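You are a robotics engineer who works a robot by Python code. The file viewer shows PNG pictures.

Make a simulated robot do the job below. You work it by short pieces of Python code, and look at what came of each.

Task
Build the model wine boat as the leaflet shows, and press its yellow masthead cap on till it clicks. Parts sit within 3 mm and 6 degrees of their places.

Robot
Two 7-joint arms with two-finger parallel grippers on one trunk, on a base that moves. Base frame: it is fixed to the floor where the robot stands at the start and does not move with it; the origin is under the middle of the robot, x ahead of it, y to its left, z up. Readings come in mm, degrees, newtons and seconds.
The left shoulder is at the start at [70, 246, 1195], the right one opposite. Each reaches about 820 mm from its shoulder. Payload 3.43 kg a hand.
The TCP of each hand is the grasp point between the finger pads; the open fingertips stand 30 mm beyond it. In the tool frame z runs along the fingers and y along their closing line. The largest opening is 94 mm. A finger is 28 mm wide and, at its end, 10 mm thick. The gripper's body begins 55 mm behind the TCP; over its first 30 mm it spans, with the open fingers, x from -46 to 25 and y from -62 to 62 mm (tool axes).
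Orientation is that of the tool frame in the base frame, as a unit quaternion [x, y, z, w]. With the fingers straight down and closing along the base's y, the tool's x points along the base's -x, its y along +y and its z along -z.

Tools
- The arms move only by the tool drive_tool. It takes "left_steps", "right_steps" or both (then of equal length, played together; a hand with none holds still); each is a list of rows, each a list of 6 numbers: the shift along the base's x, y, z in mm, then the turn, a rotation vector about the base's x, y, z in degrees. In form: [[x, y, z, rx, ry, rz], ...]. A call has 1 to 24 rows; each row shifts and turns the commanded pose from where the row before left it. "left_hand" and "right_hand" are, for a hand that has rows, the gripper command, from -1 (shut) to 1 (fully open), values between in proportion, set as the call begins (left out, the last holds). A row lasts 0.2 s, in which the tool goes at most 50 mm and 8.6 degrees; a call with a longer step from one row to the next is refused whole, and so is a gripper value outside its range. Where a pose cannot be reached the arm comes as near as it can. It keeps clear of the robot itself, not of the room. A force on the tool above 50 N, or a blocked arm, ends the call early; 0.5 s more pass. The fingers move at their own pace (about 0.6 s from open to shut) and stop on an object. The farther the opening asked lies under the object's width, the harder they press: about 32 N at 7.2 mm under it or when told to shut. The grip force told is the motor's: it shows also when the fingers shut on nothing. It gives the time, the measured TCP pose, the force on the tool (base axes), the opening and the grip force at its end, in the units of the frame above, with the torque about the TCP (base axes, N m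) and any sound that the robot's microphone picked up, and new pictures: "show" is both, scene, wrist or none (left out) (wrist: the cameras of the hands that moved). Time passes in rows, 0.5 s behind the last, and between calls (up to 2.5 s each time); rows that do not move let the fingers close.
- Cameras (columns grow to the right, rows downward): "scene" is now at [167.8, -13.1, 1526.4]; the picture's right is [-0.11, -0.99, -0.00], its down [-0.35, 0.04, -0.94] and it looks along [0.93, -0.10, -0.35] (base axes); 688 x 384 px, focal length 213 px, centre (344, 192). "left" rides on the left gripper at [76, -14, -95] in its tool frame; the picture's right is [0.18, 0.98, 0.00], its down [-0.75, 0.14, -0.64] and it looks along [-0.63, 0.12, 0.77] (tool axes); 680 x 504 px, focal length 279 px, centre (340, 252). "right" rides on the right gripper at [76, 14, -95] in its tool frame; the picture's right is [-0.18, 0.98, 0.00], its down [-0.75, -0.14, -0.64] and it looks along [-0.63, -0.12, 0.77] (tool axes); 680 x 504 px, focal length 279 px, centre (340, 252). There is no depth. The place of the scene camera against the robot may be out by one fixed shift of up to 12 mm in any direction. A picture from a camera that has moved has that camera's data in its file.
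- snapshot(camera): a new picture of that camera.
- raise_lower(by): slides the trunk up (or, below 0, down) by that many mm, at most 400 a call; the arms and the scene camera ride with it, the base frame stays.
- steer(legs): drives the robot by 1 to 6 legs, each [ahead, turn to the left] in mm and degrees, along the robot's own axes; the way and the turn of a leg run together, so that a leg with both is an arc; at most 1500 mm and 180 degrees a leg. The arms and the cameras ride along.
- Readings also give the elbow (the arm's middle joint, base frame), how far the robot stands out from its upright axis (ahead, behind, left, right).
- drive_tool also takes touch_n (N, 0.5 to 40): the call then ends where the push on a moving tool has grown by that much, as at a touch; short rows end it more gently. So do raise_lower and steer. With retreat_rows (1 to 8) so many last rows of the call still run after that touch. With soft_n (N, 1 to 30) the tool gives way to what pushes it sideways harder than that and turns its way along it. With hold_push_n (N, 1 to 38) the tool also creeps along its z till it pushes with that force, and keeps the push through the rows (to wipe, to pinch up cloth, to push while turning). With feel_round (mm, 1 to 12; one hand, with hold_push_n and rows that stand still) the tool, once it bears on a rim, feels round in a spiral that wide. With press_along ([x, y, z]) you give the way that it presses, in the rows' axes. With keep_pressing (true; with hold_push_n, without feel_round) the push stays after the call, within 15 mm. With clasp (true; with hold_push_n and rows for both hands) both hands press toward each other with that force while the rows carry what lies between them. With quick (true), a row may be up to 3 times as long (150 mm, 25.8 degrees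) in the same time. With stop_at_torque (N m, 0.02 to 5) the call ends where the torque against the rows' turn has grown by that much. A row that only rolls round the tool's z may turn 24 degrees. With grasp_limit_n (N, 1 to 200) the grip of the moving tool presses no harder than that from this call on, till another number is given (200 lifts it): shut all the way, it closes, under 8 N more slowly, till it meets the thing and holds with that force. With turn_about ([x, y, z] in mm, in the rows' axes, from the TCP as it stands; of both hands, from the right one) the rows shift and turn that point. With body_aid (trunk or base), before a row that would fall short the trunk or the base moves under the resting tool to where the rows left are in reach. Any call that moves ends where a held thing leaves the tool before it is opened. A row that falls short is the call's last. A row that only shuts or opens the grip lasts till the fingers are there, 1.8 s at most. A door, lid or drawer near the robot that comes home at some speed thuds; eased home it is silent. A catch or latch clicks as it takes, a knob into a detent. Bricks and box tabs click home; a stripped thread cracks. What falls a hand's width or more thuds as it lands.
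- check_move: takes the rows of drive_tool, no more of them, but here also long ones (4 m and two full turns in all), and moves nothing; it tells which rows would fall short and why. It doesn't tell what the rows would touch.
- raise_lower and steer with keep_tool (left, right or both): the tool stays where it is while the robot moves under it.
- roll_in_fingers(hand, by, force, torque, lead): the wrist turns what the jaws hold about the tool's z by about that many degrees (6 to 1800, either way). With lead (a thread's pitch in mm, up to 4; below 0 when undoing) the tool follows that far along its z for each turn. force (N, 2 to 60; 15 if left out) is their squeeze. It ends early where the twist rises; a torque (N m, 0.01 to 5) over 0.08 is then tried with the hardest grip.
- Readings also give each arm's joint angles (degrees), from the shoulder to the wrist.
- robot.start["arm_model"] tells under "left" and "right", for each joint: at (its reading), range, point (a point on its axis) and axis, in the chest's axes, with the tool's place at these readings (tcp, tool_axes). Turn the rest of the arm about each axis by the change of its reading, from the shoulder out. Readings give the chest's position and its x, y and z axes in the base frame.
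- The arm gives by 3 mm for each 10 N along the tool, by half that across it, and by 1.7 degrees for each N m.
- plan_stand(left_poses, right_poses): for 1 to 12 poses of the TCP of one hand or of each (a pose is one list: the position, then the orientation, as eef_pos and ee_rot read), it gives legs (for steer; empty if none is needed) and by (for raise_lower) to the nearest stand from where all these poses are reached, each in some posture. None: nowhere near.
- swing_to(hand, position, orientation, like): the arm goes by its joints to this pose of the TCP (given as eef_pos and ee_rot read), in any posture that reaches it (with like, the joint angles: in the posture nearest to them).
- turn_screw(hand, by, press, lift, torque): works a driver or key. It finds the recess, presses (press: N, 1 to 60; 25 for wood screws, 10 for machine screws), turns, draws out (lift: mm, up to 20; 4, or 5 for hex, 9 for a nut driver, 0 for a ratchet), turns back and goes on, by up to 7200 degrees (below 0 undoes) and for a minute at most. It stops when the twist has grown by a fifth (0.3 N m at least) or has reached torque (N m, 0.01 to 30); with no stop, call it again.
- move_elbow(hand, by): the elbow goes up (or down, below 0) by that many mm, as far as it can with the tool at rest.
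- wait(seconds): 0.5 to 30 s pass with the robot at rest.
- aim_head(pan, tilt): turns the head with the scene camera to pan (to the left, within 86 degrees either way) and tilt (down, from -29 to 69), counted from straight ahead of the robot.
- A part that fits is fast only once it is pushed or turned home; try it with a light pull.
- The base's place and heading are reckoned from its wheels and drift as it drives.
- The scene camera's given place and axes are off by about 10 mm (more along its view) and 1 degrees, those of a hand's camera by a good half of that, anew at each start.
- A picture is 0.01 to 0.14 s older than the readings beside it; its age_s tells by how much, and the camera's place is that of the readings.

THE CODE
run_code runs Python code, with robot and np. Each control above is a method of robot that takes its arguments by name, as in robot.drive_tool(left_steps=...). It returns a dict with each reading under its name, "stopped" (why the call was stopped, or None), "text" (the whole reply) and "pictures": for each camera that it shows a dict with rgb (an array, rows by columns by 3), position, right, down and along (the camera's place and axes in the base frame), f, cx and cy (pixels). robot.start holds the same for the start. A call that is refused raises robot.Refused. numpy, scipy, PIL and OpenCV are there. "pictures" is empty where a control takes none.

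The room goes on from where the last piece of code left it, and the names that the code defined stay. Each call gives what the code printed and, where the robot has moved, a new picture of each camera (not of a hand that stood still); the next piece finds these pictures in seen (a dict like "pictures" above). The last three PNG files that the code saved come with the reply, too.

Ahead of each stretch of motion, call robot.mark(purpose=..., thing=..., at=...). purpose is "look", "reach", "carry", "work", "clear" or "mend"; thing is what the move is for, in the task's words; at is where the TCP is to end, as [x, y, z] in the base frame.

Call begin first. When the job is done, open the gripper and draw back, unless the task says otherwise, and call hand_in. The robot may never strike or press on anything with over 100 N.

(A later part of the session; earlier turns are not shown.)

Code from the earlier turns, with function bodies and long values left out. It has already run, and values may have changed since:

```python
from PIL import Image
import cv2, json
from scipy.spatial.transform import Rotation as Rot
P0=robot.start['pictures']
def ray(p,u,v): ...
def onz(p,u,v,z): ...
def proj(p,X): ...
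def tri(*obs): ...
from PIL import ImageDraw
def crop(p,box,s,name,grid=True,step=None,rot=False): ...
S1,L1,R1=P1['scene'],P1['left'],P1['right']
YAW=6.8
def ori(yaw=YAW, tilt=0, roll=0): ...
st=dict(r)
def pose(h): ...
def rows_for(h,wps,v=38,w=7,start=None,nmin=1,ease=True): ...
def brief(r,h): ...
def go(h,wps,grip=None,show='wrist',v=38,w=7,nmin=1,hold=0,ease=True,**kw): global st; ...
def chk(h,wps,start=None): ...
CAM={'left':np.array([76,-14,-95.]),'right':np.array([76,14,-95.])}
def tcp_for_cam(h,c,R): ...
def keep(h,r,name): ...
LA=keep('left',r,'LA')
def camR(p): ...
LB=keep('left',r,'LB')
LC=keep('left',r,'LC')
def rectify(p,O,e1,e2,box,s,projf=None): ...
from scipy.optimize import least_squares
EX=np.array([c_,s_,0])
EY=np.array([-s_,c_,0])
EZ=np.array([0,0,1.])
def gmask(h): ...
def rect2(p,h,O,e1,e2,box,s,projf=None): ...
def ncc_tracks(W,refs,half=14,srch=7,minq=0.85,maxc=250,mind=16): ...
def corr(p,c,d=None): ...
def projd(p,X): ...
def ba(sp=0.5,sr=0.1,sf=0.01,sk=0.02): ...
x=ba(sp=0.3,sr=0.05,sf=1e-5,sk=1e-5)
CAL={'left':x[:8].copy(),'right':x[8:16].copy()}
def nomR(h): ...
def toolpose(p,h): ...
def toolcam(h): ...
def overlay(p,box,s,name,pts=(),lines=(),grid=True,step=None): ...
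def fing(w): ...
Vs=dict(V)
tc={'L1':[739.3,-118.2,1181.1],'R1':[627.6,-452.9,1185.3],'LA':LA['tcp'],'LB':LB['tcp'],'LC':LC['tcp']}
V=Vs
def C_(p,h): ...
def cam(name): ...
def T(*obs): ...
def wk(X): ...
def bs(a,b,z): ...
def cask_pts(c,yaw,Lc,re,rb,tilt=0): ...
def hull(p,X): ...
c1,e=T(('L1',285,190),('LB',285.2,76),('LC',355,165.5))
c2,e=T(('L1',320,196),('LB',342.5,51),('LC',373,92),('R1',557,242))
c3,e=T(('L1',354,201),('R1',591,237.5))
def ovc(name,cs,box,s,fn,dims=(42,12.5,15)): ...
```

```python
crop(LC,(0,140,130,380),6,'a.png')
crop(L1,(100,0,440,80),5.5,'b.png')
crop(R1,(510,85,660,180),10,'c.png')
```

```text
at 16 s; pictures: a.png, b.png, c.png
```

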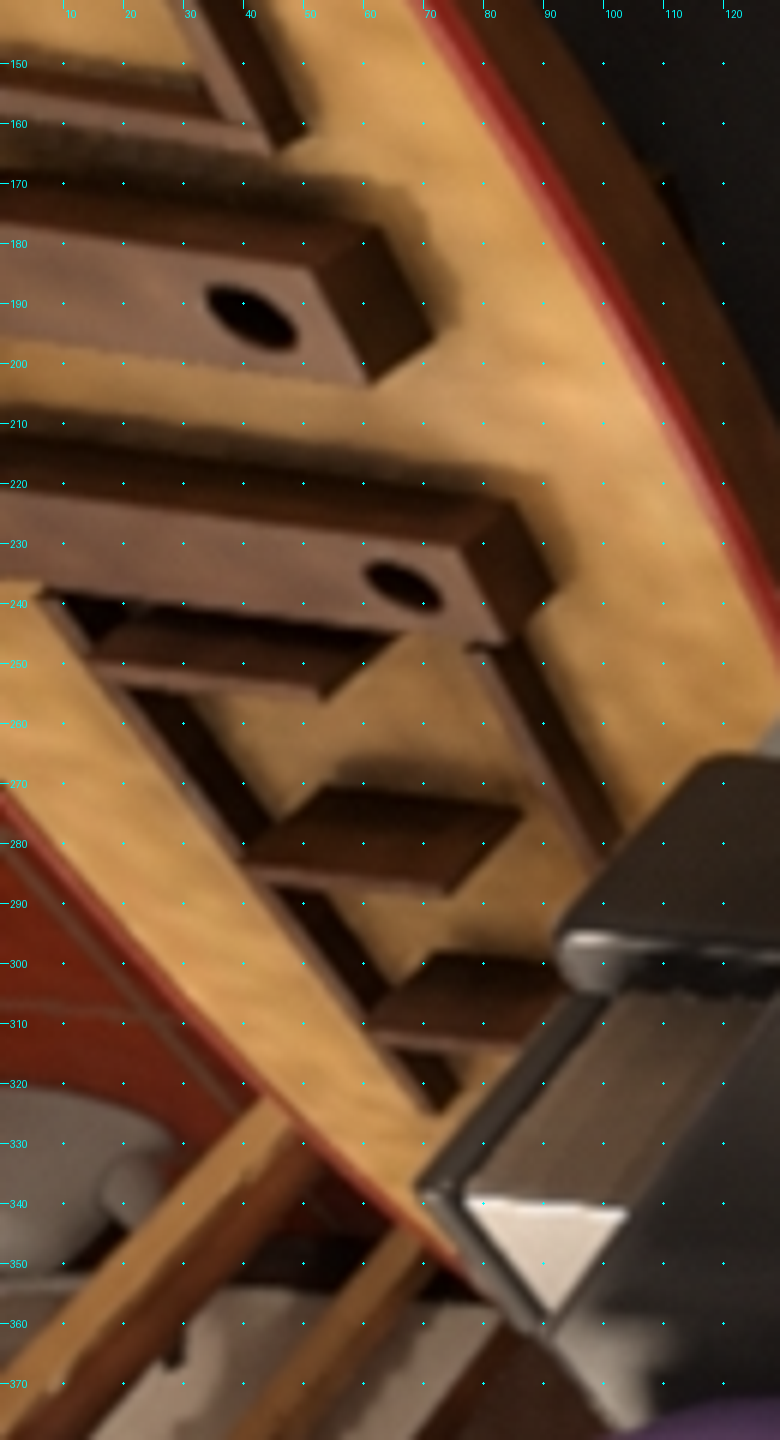

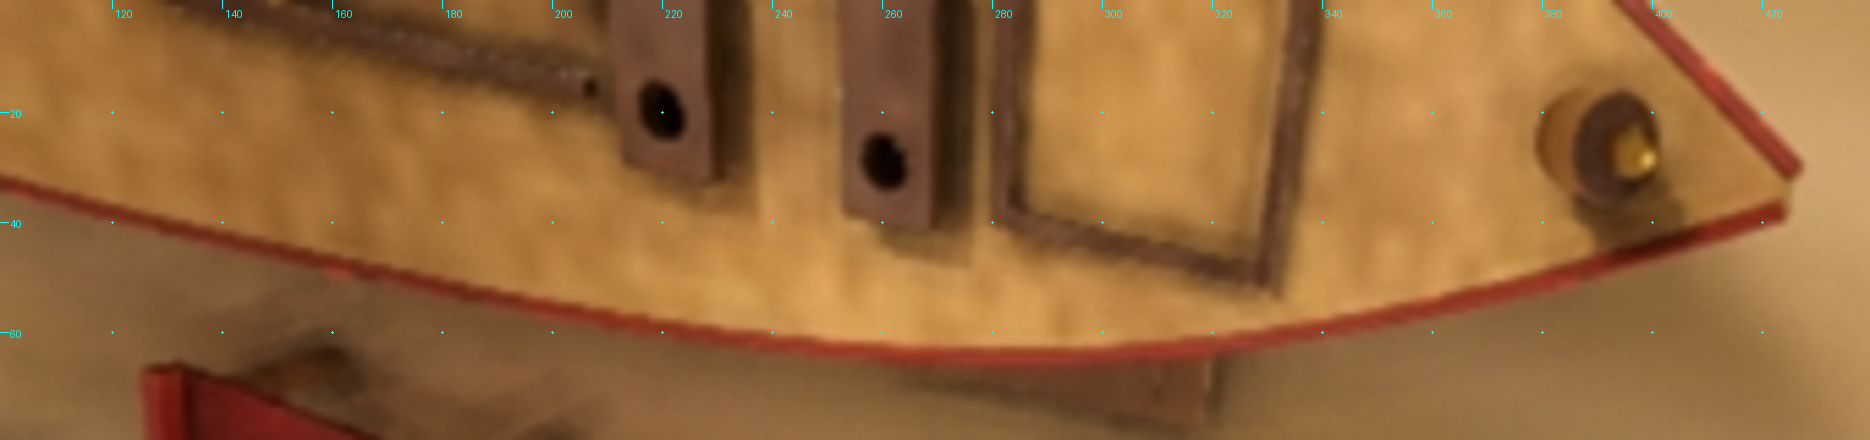

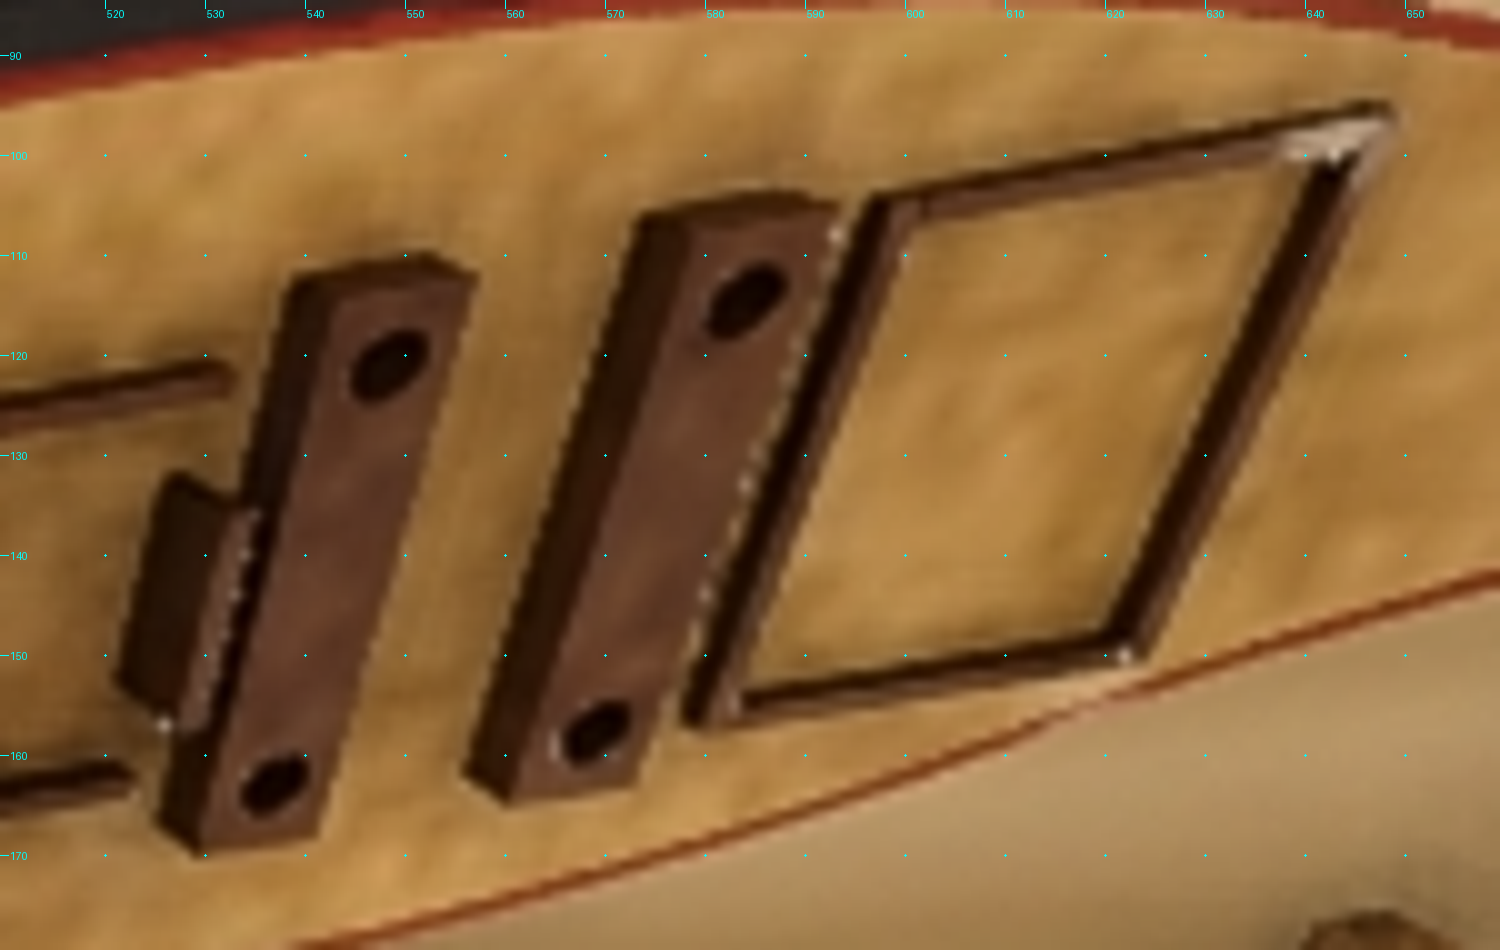

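```python
def show(n,*obs):
    X,e=T(*obs);print(n,wk(X),e);return X
hA=show('hole far aft',('L1',260.2,28.9),('LC',41.3,192.4),('R1',569,157.8))
hF=show('hole far fwd',('L1',219.8,19.6),('LC',66.5,237),('R1',537,163))
show(' left only',('L1',260.2,28.9),('LC',41.3,192.4));show(' left only',('L1',219.8,19.6),('LC',66.5,237))
show('beam base far fwd corner',('LC',92,237.5),('R1',525.3,166.3))
show('div1 top far',('LC',53.5,255.3),('R1',528,157.3))
show('div1 top near',('LC',15,251),('R1',534,135.5))
show('div2 top far',('LC',73.5,287.7),('R1',496.5,163))
show('div2 top near',('LC',41,283.8),('R1',500.3,141.7))
show('div3 top near',('LC',61.5,311.3),('R1',467.5,147))
show('div2 base near',('LC',54,271),('R1',496,137.5))
show('rail far aft top',('LC',78.5,247),('R1',522,163),('L1',208,15.5))
show('rail near aft top',('LC',6.5,238.5),('R1',532.5,123))
show('rail near fwd top',('LC',72,324.3),('R1',433,141.2))
def Z(n,u,v,z): return wk(onz(cam(n),u,v,z))
zz=hA[2]
print('near holes',Z('R1',584,114.5,zz),Z('R1',548.5,121,zz))
print('div4 top',Z('R1',435.5,152.5,zz+4),Z('R1',435,174,zz+4))
```

```text
hole far aft [ 662.  -280.9  969.7] [0.5, 0.9, 1.3]
hole far fwd [ 661.5 -315.   969.8] [0.4, 0.9, 1.3]
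 left only [ 661.4 -280.5  969.8] [0.2, 0.2]
 left only [ 661.  -314.6  969.9] [0.3, 0.3]
beam base far fwd corner [ 668.9 -321.6  960.2] [0.8, 0.8]
div1 top far [ 650.5 -329.4  974.4] [1.0, 1.0]
div1 top near [ 626.8 -329.   974.5] [0.7, 0.7]
div2 top far [ 650.2 -362.8  974.9] [1.3, 1.3]
div2 top near [ 626.9 -362.6  974.1] [0.8, 0.8]
div3 top near [ 626.2 -396.7  974.1] [0.6, 0.6]
div2 base near [ 627.  -361.8  961.1] [0.7, 0.7]
rail far aft top [ 660.9 -327.8  964.4] [1.1, 2.1, 1.4]
rail near aft top [ 616.3 -327.6  965.5] [1.6, 1.6]
rail near fwd top [ 615.4 -430.9  965.4] [1.5, 1.5]
near holes [ 616.8 -281.6  969.7] [ 616.6 -315.5  969.7]
div4 top [ 626.4 -431.   973.7] [ 652.1 -430.9  973.7]
at 16 s; pictures: none, as the robot has not moved
```

```python
CUR={}
def pose(h):
    return CUR[h]
CUR['left']=toolpose(LC,'left');CUR['right']=toolpose(R1,'right')
def G(w): return float(np.clip(w/47-1,-1,1))
CNT=[0]
def upd(h,r,name=None):
    global st
    st=r
    p=r['pictures'].get(h) or robot.snapshot(camera=h)['pictures'][h]
    CUR[h]=toolpose(p,h);CNT[0]+=1;name=name or h[0]+str(CNT[0])
    d=dict(p);d['w']=r[h+'_gripper_width'];d['tcp']=np.array(r[h+'_eef_pos']);V[name]=(d,h);V[h]=(d,h)
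    t,Rr=CUR[h];z=Rr.apply([0,0,1]);y=Rr.apply([0,1,0])
    print(f"{name} t={r['time_s']} wk",wk(t),'rep-cam',wk(d['tcp']-t),'zax',np.round(np.degrees(wk(z)[:2]),2).tolist(),'yaw',round(float(np.degrees(np.arctan2(-y[0],y[1]))),2),'F',wk(r[h+'_wrist_force']),'T',r[h+'_wrist_torque'],'w',d['w'],'gf',r[h+'_finger_force'],'stop',r['stopped'])
    for l in r['text'].split('\n'):
        if not l.startswith(('time_s','left_','right_','trunk travel','robot x','stands','chest','head pan','left joints allow','right joints allow')): print('   ',l)
def go(h,wps,grip=None,show='wrist',v=38,w=7,nmin=1,hold=0,ease=True,name=None,**kw):
    rows=(rows_for(h,wps,v,w,nmin=nmin,ease=ease) if wps else [])+[[0]*6]*hold
    a={h+'_steps':rows,'show':show}
    if grip is not None: a[h+'_hand']=grip
    r=robot.drive_tool(**a,**kw);upd(h,r,name);return r
BY=6.4
RK=ori(BY-90)
k1=bs(850.6,-259.6,905.5)
robot.mark(purpose="reach",thing="first cask",at=list(k1+24*EZ))
r=go('left',[(k1+55*EZ,RK),(k1+24*EZ,RK)],grip=G(60),v=25,name='k1a')
ovc('k1a',[k1],(220,100,480,300),5,'a.png',dims=(40,12.5,15))
```

```text
k1a t=17.4 wk [ 852.5 -260.8  928.5] rep-cam [ 0.1 -1.3  1.3] zax [0.41, 0.33] yaw -83.69 F [ 0.4 -0.3  0.2] T [-0.02, 0.0, -0.01] w 59.8 gf 0.1 stop None
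at 17 s; pictures: scene, left, a.png
```

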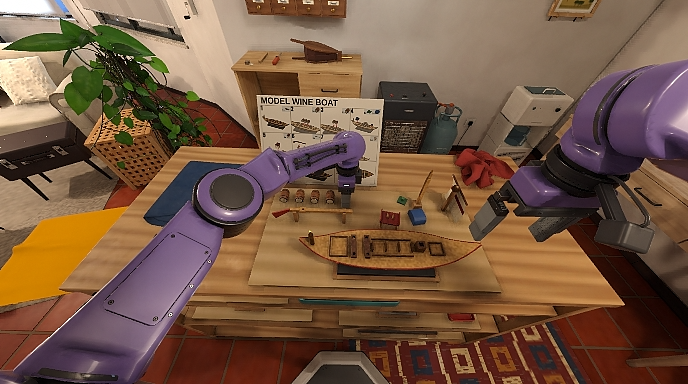

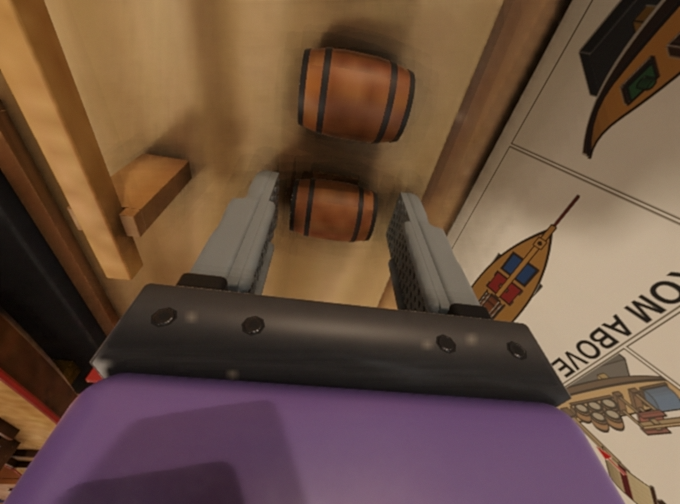

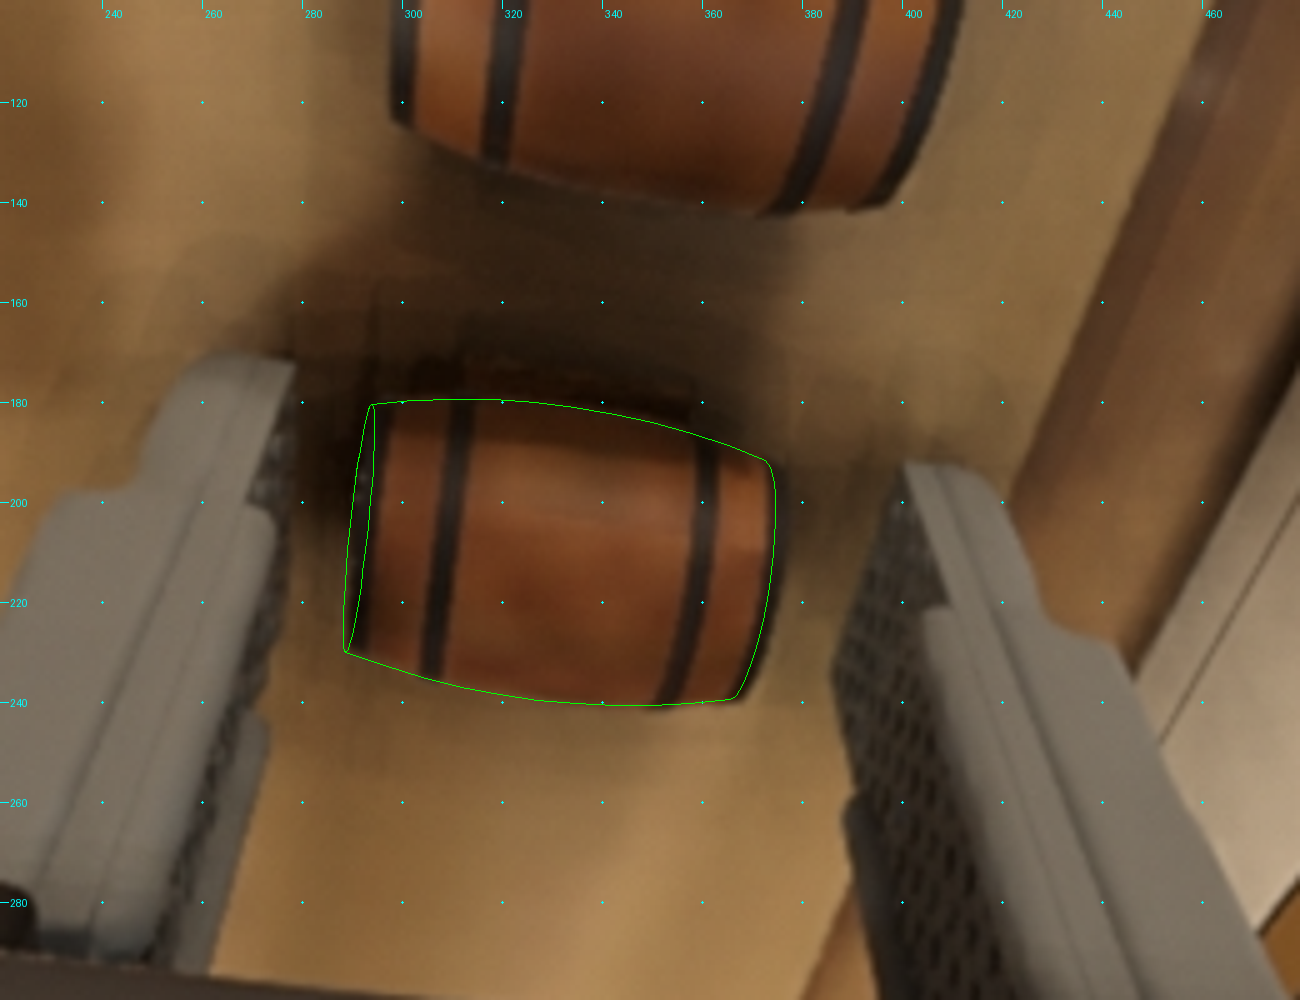

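```python
def go2(wl,wr,gl=None,gr=None,show='wrist',v=38,w=7,nl=None,nr=None,**kw):
    a=rows_for('left',wl,v,w);b=rows_for('right',wr,v,w);n=max(len(a),len(b))
    a=rows_for('left',wl,v,w,nmin=n);b=rows_for('right',wr,v,w,nmin=n)
    args=dict(left_steps=a,right_steps=b,show=show)
    if gl is not None: args['left_hand']=gl
    if gr is not None: args['right_hand']=gr
    r=robot.drive_tool(**args,**kw);upd('left',r,nl);upd('right',r,nr);return r
robot.mark(purpose="reach",thing="first cask",at=list(CUR['left'][0]))
r=go('left',[],grip=-1,hold=1,grasp_limit_n=12,name='k1b')
wl=[(bs(850,-262,985),RK),(bs(790,-305,1045),RK),(bs(680,-395,1050),RK),(bs(638,-414,1030),RK)]
wr=[(bs(770,-590,1165),ori(YAW))]
print(robot.check_move(left_steps=rows_for('left',wl,nmin=14),right_steps=rows_for('right',wr,nmin=14))['text'])
ovc('k1b',[k1],(220,100,480,300),5,'a.png',dims=(40,12.5,15))
```

```text
k1b t=21.4 wk [ 854.3 -261.1  930.2] rep-cam [ 0.6 -1.   0.4] zax [0.34, 0.14] yaw -83.63 F [-0.1  1.1  0.5] T [-0.02, 0.01, -0.01] w 39.8 gf 9.5 stop None
every row is in reach
at 21 s; pictures: scene, left, a.png
```

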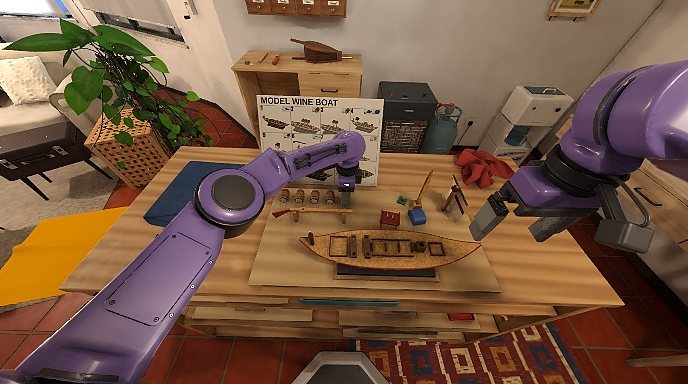

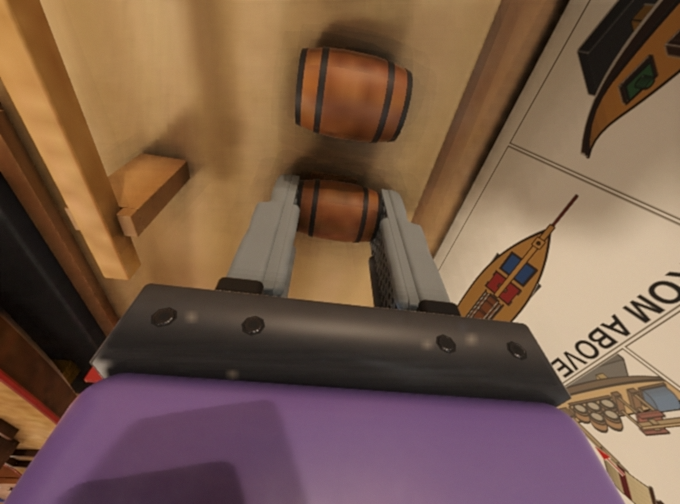

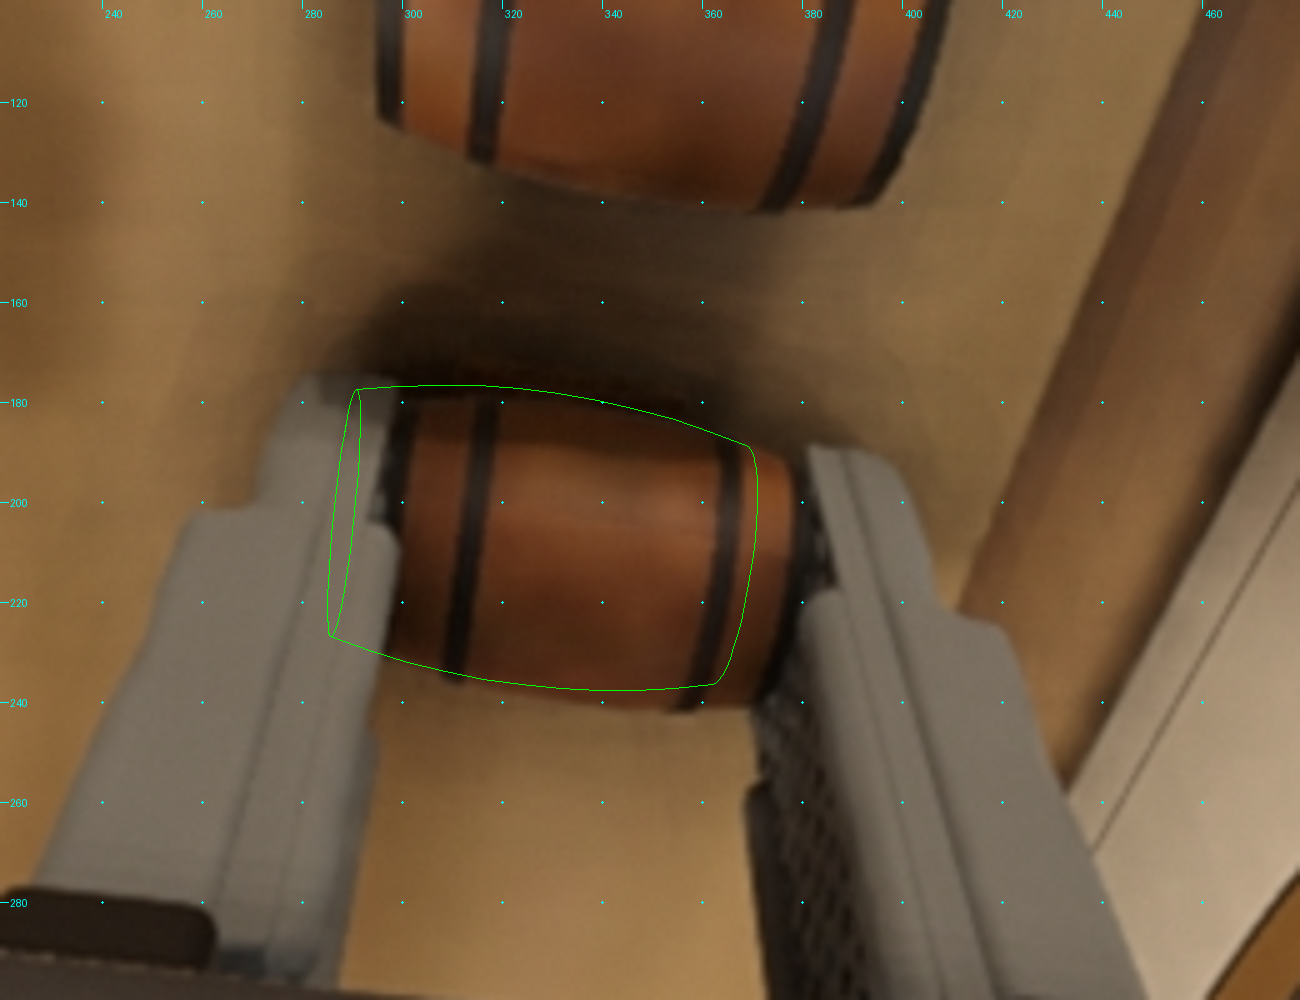

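```python
robot.mark(purpose="carry",thing="first cask",at=list(bs(638,-414,1000)))
r=go2(wl,wr,show='both',nl='k1c',nr='R2')
crop(V['k1c'][0],(190,0,500,290),4.5,'a.png')
```

```text
k1c t=25.0 wk [ 637.6 -414.3 1029.4] rep-cam [-1.2 -0.5 -1.1] zax [-0.2, 0.07] yaw -83.77 F [0.3 0.5 0. ] T [0.0, 0.0, -0.01] w 39.8 gf 9.6 stop None
R2 t=25.0 wk [ 770.5 -593.9 1164.8] rep-cam [-0.4 -0.2  1.9] zax [-0.09, 0.07] yaw 6.71 F [0.2 0.4 0.2] T [-0.04, -0.01, -0.02] w 93.8 gf 0.1 stop None
at 25 s; pictures: scene, right, left, a.png
```

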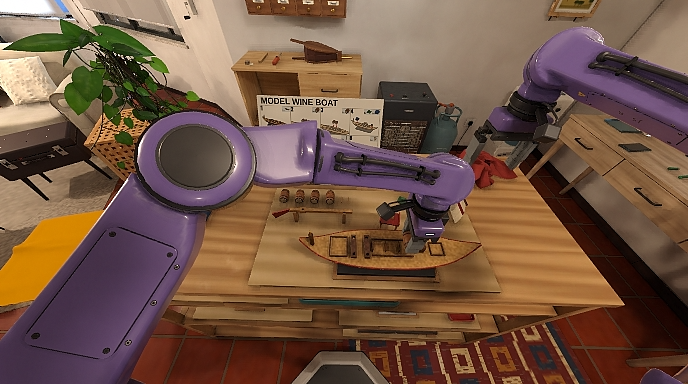

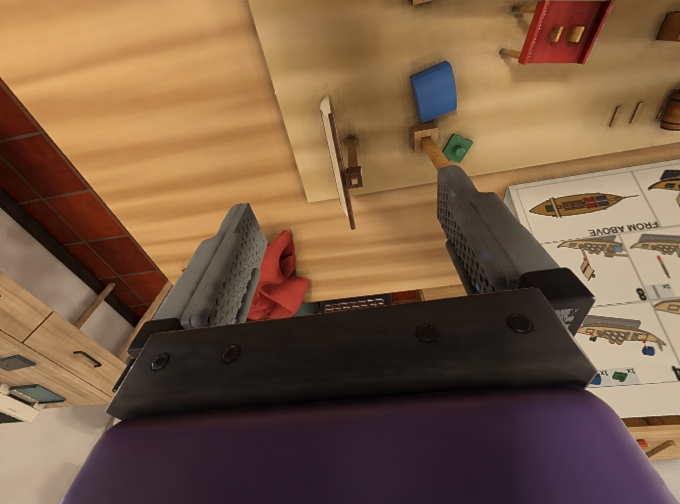

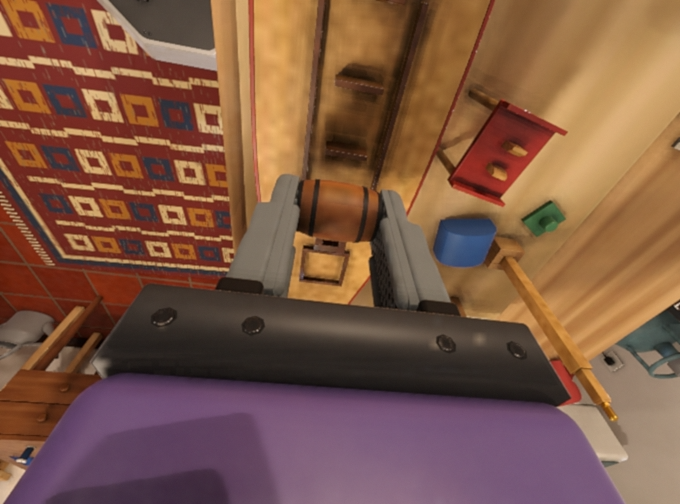

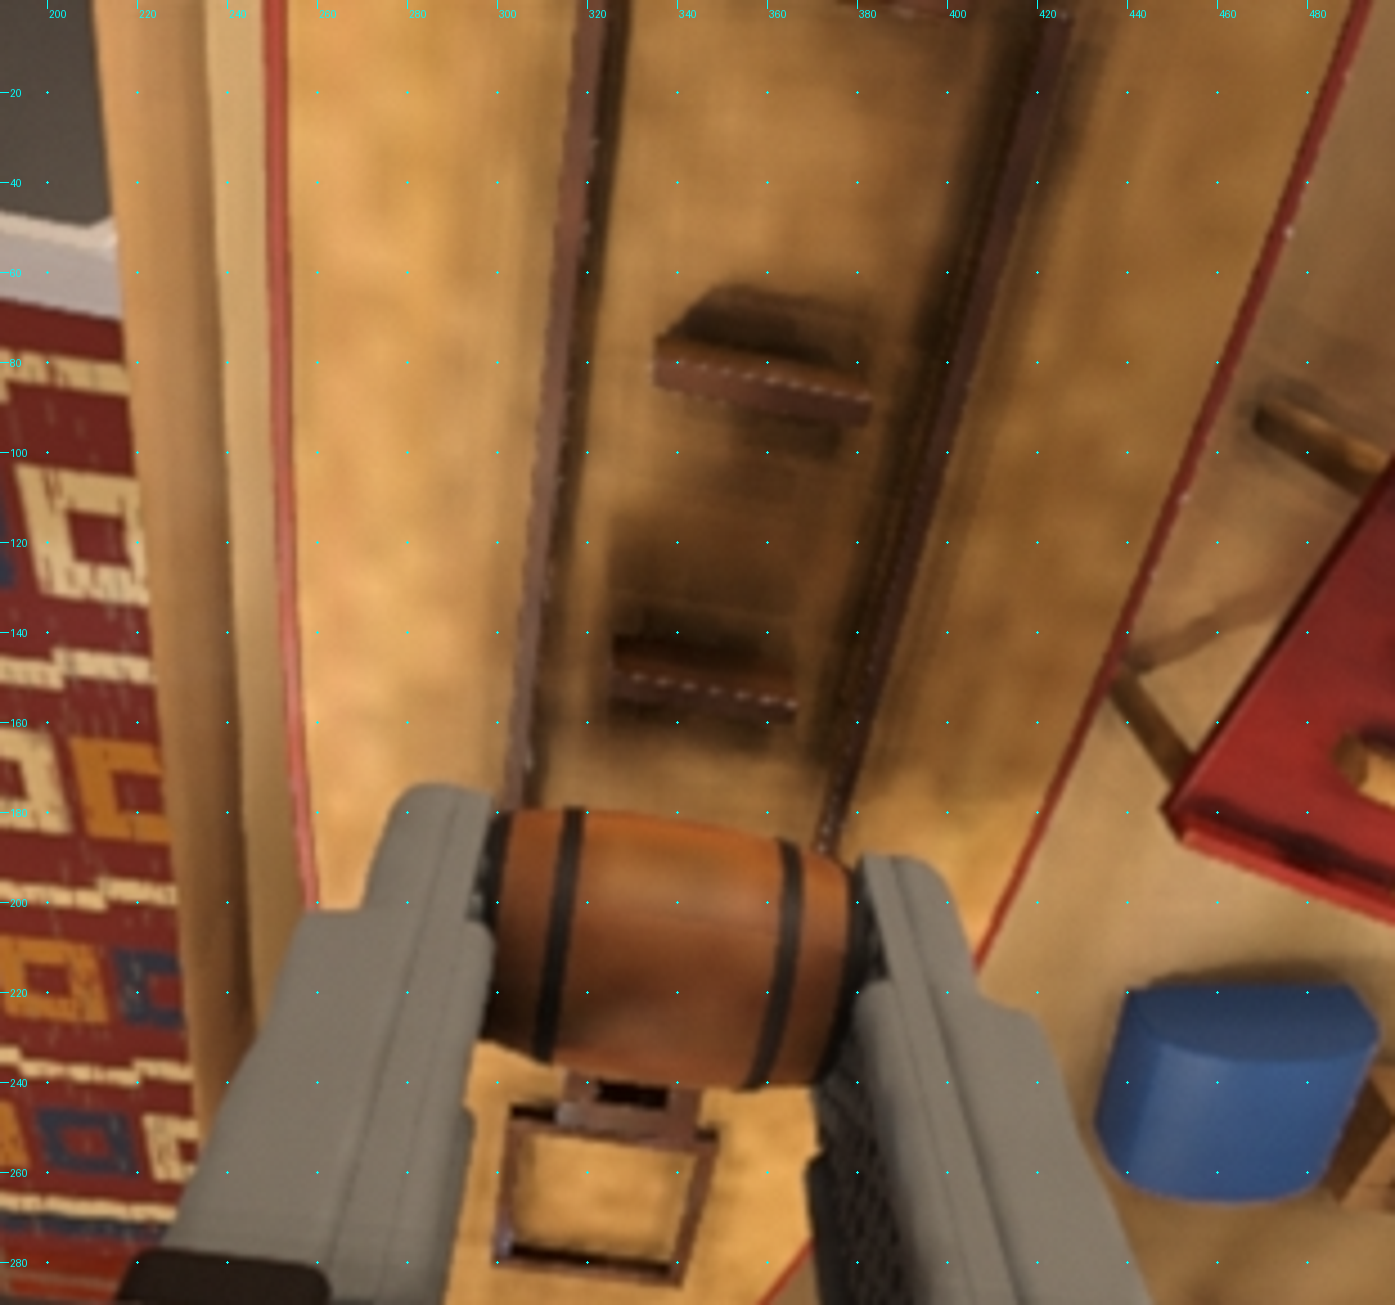

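```python
def boxl(a0,a1,b0,b1,z0,z1,top_only=False):
    t=np.array([[a0,b0,z1],[a1,b0,z1],[a1,b1,z1],[a0,b1,z1],[a0,b0,z1]],float)
    if top_only: return [t]
    b=t.copy();b[:,2]=z0
    return [t,b]+[np.array([t[i],b[i]]) for i in range(4)]
def circ(a,b,z,r,n=24):
    t=np.linspace(0,2*np.pi,n+1);return np.stack([a+r*np.cos(t),b+r*np.sin(t),z+0*t],1)
BO=bs(638.4,-379.8,960.3)
def B2W(X,BOo=None,yaw=None): return (BO if BOo is None else BOo)+Rot.from_euler('z',BY if yaw is None else yaw,degrees=True).apply(X)
def W2B(X): return Rot.from_euler('z',-BY,degrees=True).apply(np.array(X)-BO)
def ZB(n,u,v,z): return W2B(onz(cam(n),u,v,BO[2]+z))
print('hatch outer R1',[ZB('R1',*q,4.5) for q in [(361,156.5),(392,152),(394,180.5),(365,185)]])
print('hatch outer k1c',[ZB('k1c',*q,4.5) for q in [(303,246),(349,251.5),(341,285),(298.5,281.5)]])
for a_,b_ in [((365,185),(341,285)),((361,156.5),(298.5,281.5)),((394,180.5),(349,251.5)),((411,179),(344,252)),((411.5,161.5),(313.5,248.5))]:
    X,e=T(('R1',*a_),('k1c',*b_));print(W2B(X),e)
print('cabin outer R1',[ZB('R1',*q,4.5) for q in [(598.5,104.5),(649,96.5),(624,150.7),(580,157.3)]])
print('cabin outer L1',[ZB('L1',*q,4.5) for q in [(280,41.5),(331,52.5)]])
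def boat_lines():
    L=[]
    for b in (51,17,-17,-51): L+=boxl(-12,12,b-1.25,b+1.25,0,14,True)
    for s in (-1,1): L+=boxl(s*21,s*24,-52,52,0,4.5,True)
    for b in (65,99):
        L+=boxl(-30,30,b-7,b+7,0,10,True)+[circ(s*22.5,b,10,3.5) for s in (-1,1)]
    return L
p=cam('k1c');t,Rr=CUR['left']
kh=t+Rr.apply([0,0,24])
X=cask_pts(kh,BY,40,12.5,15)
overlay(p,(270,0,450,290),6,'a.png',lines=[projd(p,B2W(l)) for l in boat_lines()]+[hull(p,X)])
```

```text
hatch outer R1 [array([ -18.7, -132.8,    4.5]), array([-17.4, -97.5,   4.5]), array([ 18.2, -97.3,   4.5]), array([  17.6, -132.8,    4.5])]
hatch outer k1c [array([-15.8, -93.8,   4.5]), array([ 19.8, -93.4,   4.5]), array([  20.1, -131.8,    4.5]), array([ -16.3, -133.4,    4.5])]
[  19.6 -133.     2.7] [0.9, 0.9]
[ -17.3 -133.1    4. ] [1.1, 1.1]
[ 20.5 -96.9   0.3] [0.1, 0.1]
[ 12.4 -80.2  21. ] [1.0, 1.0]
[ -9.  -79.5  22.2] [1.1, 1.1]
cabin outer R1 [array([-27.9, 112.7,   4.5]), array([-26.5, 159.5,   4.5]), array([ 29.1, 160. ,   4.5]), array([ 28.3, 114.1,   4.5])]
cabin outer L1 [array([ 28.6, 115.9,   4.5]), array([ 28.4, 162.8,   4.5])]
at 25 s; pictures: a.png
```

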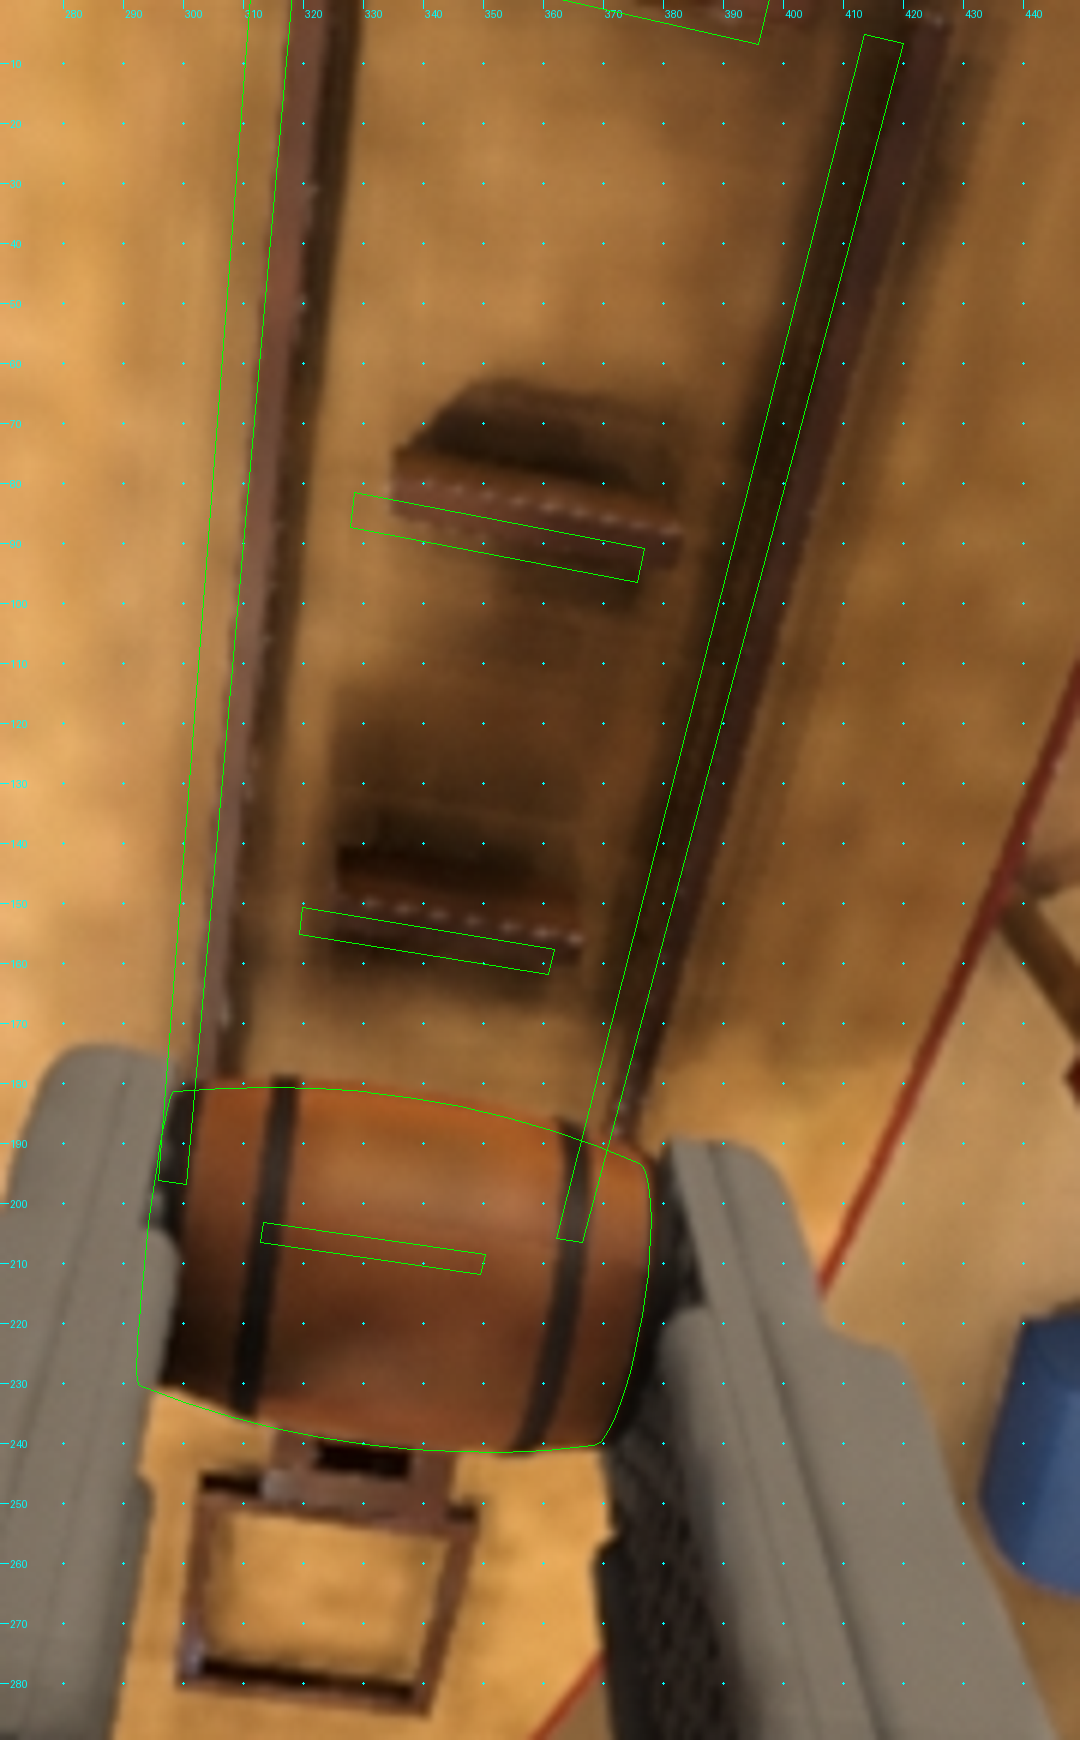

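```python
def fit_obj(name,pts=(),lines=(),O0=None,yaw0=None,st_=4,sy=1.0,stilt=0.1,verbose=True):
    """pose (in the picture's own world) of a rigid model; pts: (X,uv); lines: (X1,X2,[uv..])"""
    p=cam(name);O0=BO if O0 is None else O0;yaw0=BY if yaw0 is None else yaw0
    def Wf(x): 
        Rr=Rot.from_rotvec([x[4],x[5],0],degrees=True)*Rot.from_euler('z',yaw0+x[3],degrees=True)
        return lambda X:O0+bs(*x[:3])+Rr.apply(X)
    def f(x):
        w=Wf(x);res=[]
        for X,uv in pts: res+=list((projd(p,w(X))-uv)/0.6)
        for X1,X2,uvs in lines:
            a,b=projd(p,w(X1)),projd(p,w(X2));n=np.array([a[1]-b[1],b[0]-a[0]]);n/=np.linalg.norm(n)
            res+=[(np.array(q)-a)@n/0.6 for q in uvs]
        return np.r_[res,x[:3]/st_,x[3]/sy,x[4:]/stilt]
    s=least_squares(f,np.zeros(6),loss='soft_l1')
    if verbose: print('fit',np.round(s.x,2).tolist(),'res px',np.round(f(s.x)[:-6]*0.6,1).tolist())
    return Wf(s.x),s.x
def fit_cask(name,uvs,c0,yaw,hh=12,sz=0.5):
    """uvs: silhouette ends of the two inner hoops: near-top, far-top, near-bottom, far-bottom"""
    p=cam(name);Rz=Rot.from_euler('z',yaw,degrees=True)
    def f(x):
        res=[]
        for k,sg in enumerate((-1,1)):
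            a=np.linspace(0,2*np.pi,180);X=c0+bs(*x[:3])+Rz.apply(np.stack([sg*x[3]+0*a,x[4]*np.cos(a),x[4]*np.sin(a)],1));uv=projd(p,X)
            for q,i in ((uvs[k],uv[:,1].argmin()),(uvs[2+k],uv[:,1].argmax())):
                if q is not None: res+=list((uv[i]-q)/0.6)
        return np.r_[res,x[:2]/5,x[2]/sz,(x[3]-hh)/0.3,(x[4]-14.3)/0.2]
    s=least_squares(f,np.r_[0,0,0,hh,14.3],diff_step=None,x_scale=1);print('cask',np.round(s.x,2).tolist(),np.round(f(s.x)[:-5]*.6,1).tolist());return c0+bs(*s.x[:3])
def rail(a,z=4.5): return ([a,52,z],[a,-52,z])
w,xf=fit_obj('k1c',pts=[([-12,18.25,14],(335.2,79.8)),([-12,15.75,14],(335,85)),([12,18.25,14],(383,88.5)),([12,15.75,14],(382.3,94)),([-12,-15.75,14],(326,148.5)),([12,-15.75,14],(366.3,156)),([12,-18.25,14],(365.8,160)),([-18,-133,4.5],(298.5,281)),([18,-133,4.5],(341,285))],
  lines=[(*rail(-24),[(317.5,0),(301.8,178)]),(*rail(-21),[(324,0),(306,178)]),(*rail(24),[(428,2),(376,188)])])
kc=fit_cask('k1c',[(317,179),(364.5,186),(310,235.5),(358,241.5)],kh,BY)
print('cask in tool',Rr.inv().apply(kc-t),'to go',wk(w([0,-34,15])-kc))
overlay(p,(270,0,450,290),5,'a.png',lines=[projd(p,w(l)) for l in boat_lines()+boxl(-18,18,-133,-97,0,4.5,True)]+[hull(p,cask_pts(kc,BY,40,12.5,15))])
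```

```text
fit [2.68, 1.57, 0.31, -0.21, -0.02, 0.01] res px [-0.4, -1.0, -1.1, -0.2, 0.3, 0.1, -0.4, 0.3, -1.0, 0.4, 0.7, 0.1, 0.2, 0.4, 0.8, -0.8, 0.2, 0.1, 0.2, -0.4, 0.6, 0.2, 0.1, -0.4]
cask [1.53, 0.87, 0.16, 12.35, 14.39] [0.3, -0.1, 0.1, -0.3, 0.5, 0.3, -1.0, -0.1]
cask in tool [ 0.9  1.5 23.8] to go [  1.7   1.1 -29.9]
at 25 s; pictures: a.png
```

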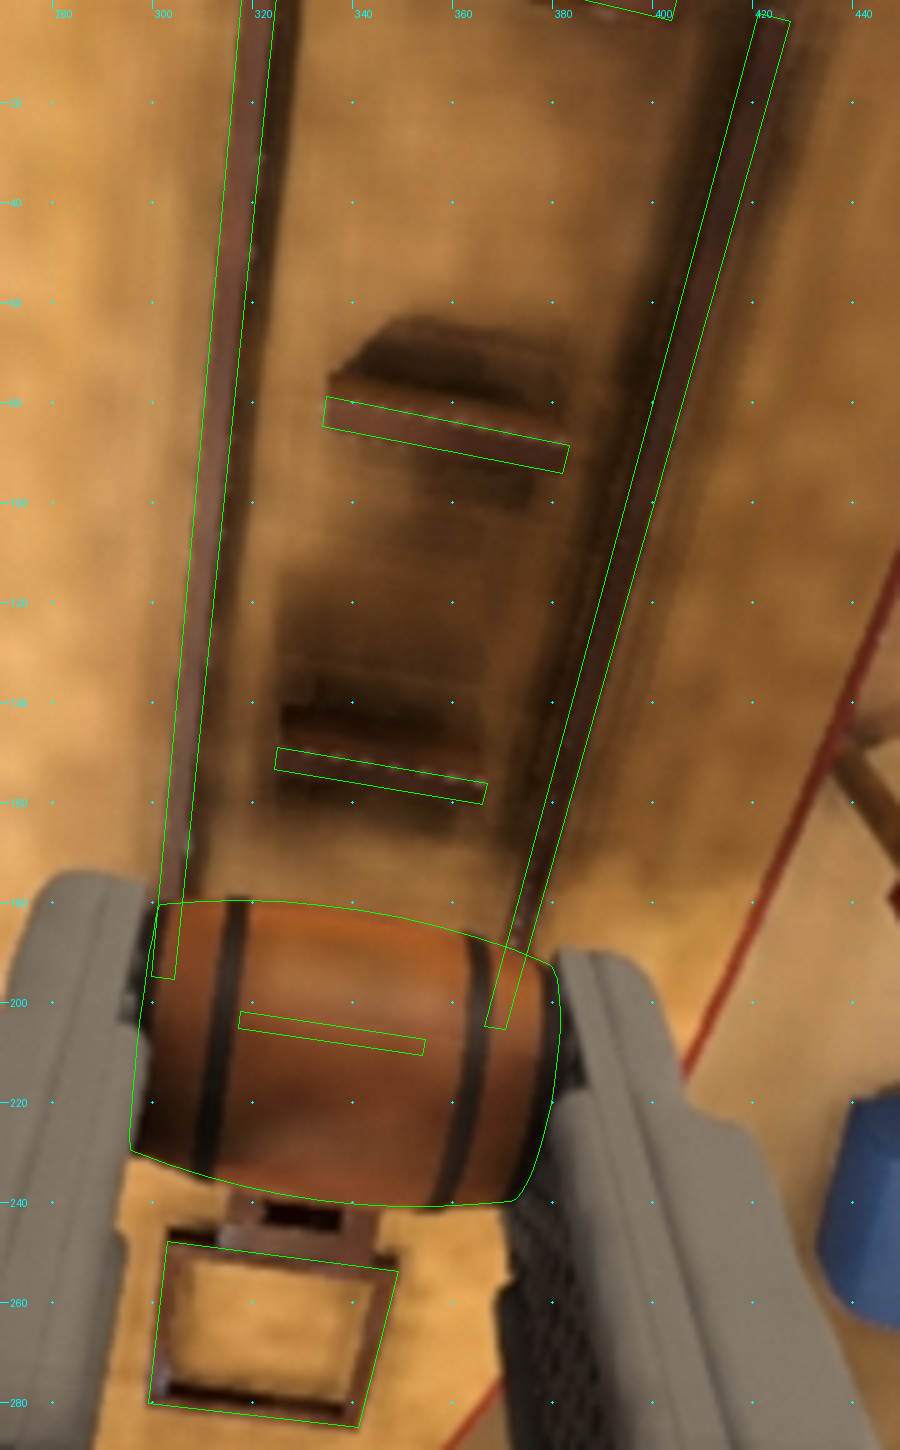

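```python
def rel(h,d,rot=None,n=None,v=12,grip=None,show='wrist',hold=0,name=None,pre=0,**kw):
    D=np.atleast_2d(np.array(d,float));rows=[[0.]*6]*pre
    for k,q in enumerate(D):
        q=bs(*q);m=n or max(1,int(np.ceil(np.linalg.norm(q)/v)))
        rv=np.zeros(3) if (rot is None or k) else bs(*rot)
        rows=rows+[list(map(float,np.r_[q/m,rv/m]))]*m
    a={h+'_steps':rows+[[0]*6]*hold,'show':show}
    if grip is not None: a[h+'_hand']=grip
    r=robot.drive_tool(**a,**kw);upd(h,r,name);return r
r=rel('left',[1.7,1.1,-24],v=8,hold=1,name='k1d')
BO=w([0,0,0]);BY=6.25
KH=np.array([0.9,1.5,23.8])
def ovboat(name,box,s,fn,w=B2W,extra=()):
    p=cam(name);overlay(p,box,s,fn,lines=[projd(p,w(l)) for l in boat_lines()+boxl(-18,18,-133,-97,0,4.5,True)]+list(extra))
t,Rr=CUR['left'];kc=t+Rr.apply(KH)
ovboat('k1d',(270,0,450,290),6,'a.png',extra=[hull(cam('k1d'),cask_pts(kc,BY,40,12.5,15))])
print(wk(B2W([0,-34,15])-kc))
```

```text
k1d t=26.3 wk [ 638.8 -412.8 1005.8] rep-cam [ 0.2 -1.7 -1.3] zax [-0.18, 0.07] yaw -83.77 F [-0.3 -0.4 -0.2] T [-0.01, -0.01, -0.01] w 39.8 gf 9.7 stop None
[ 0.6 -0.4 -6.3]
at 26 s; pictures: scene, left, a.png
```

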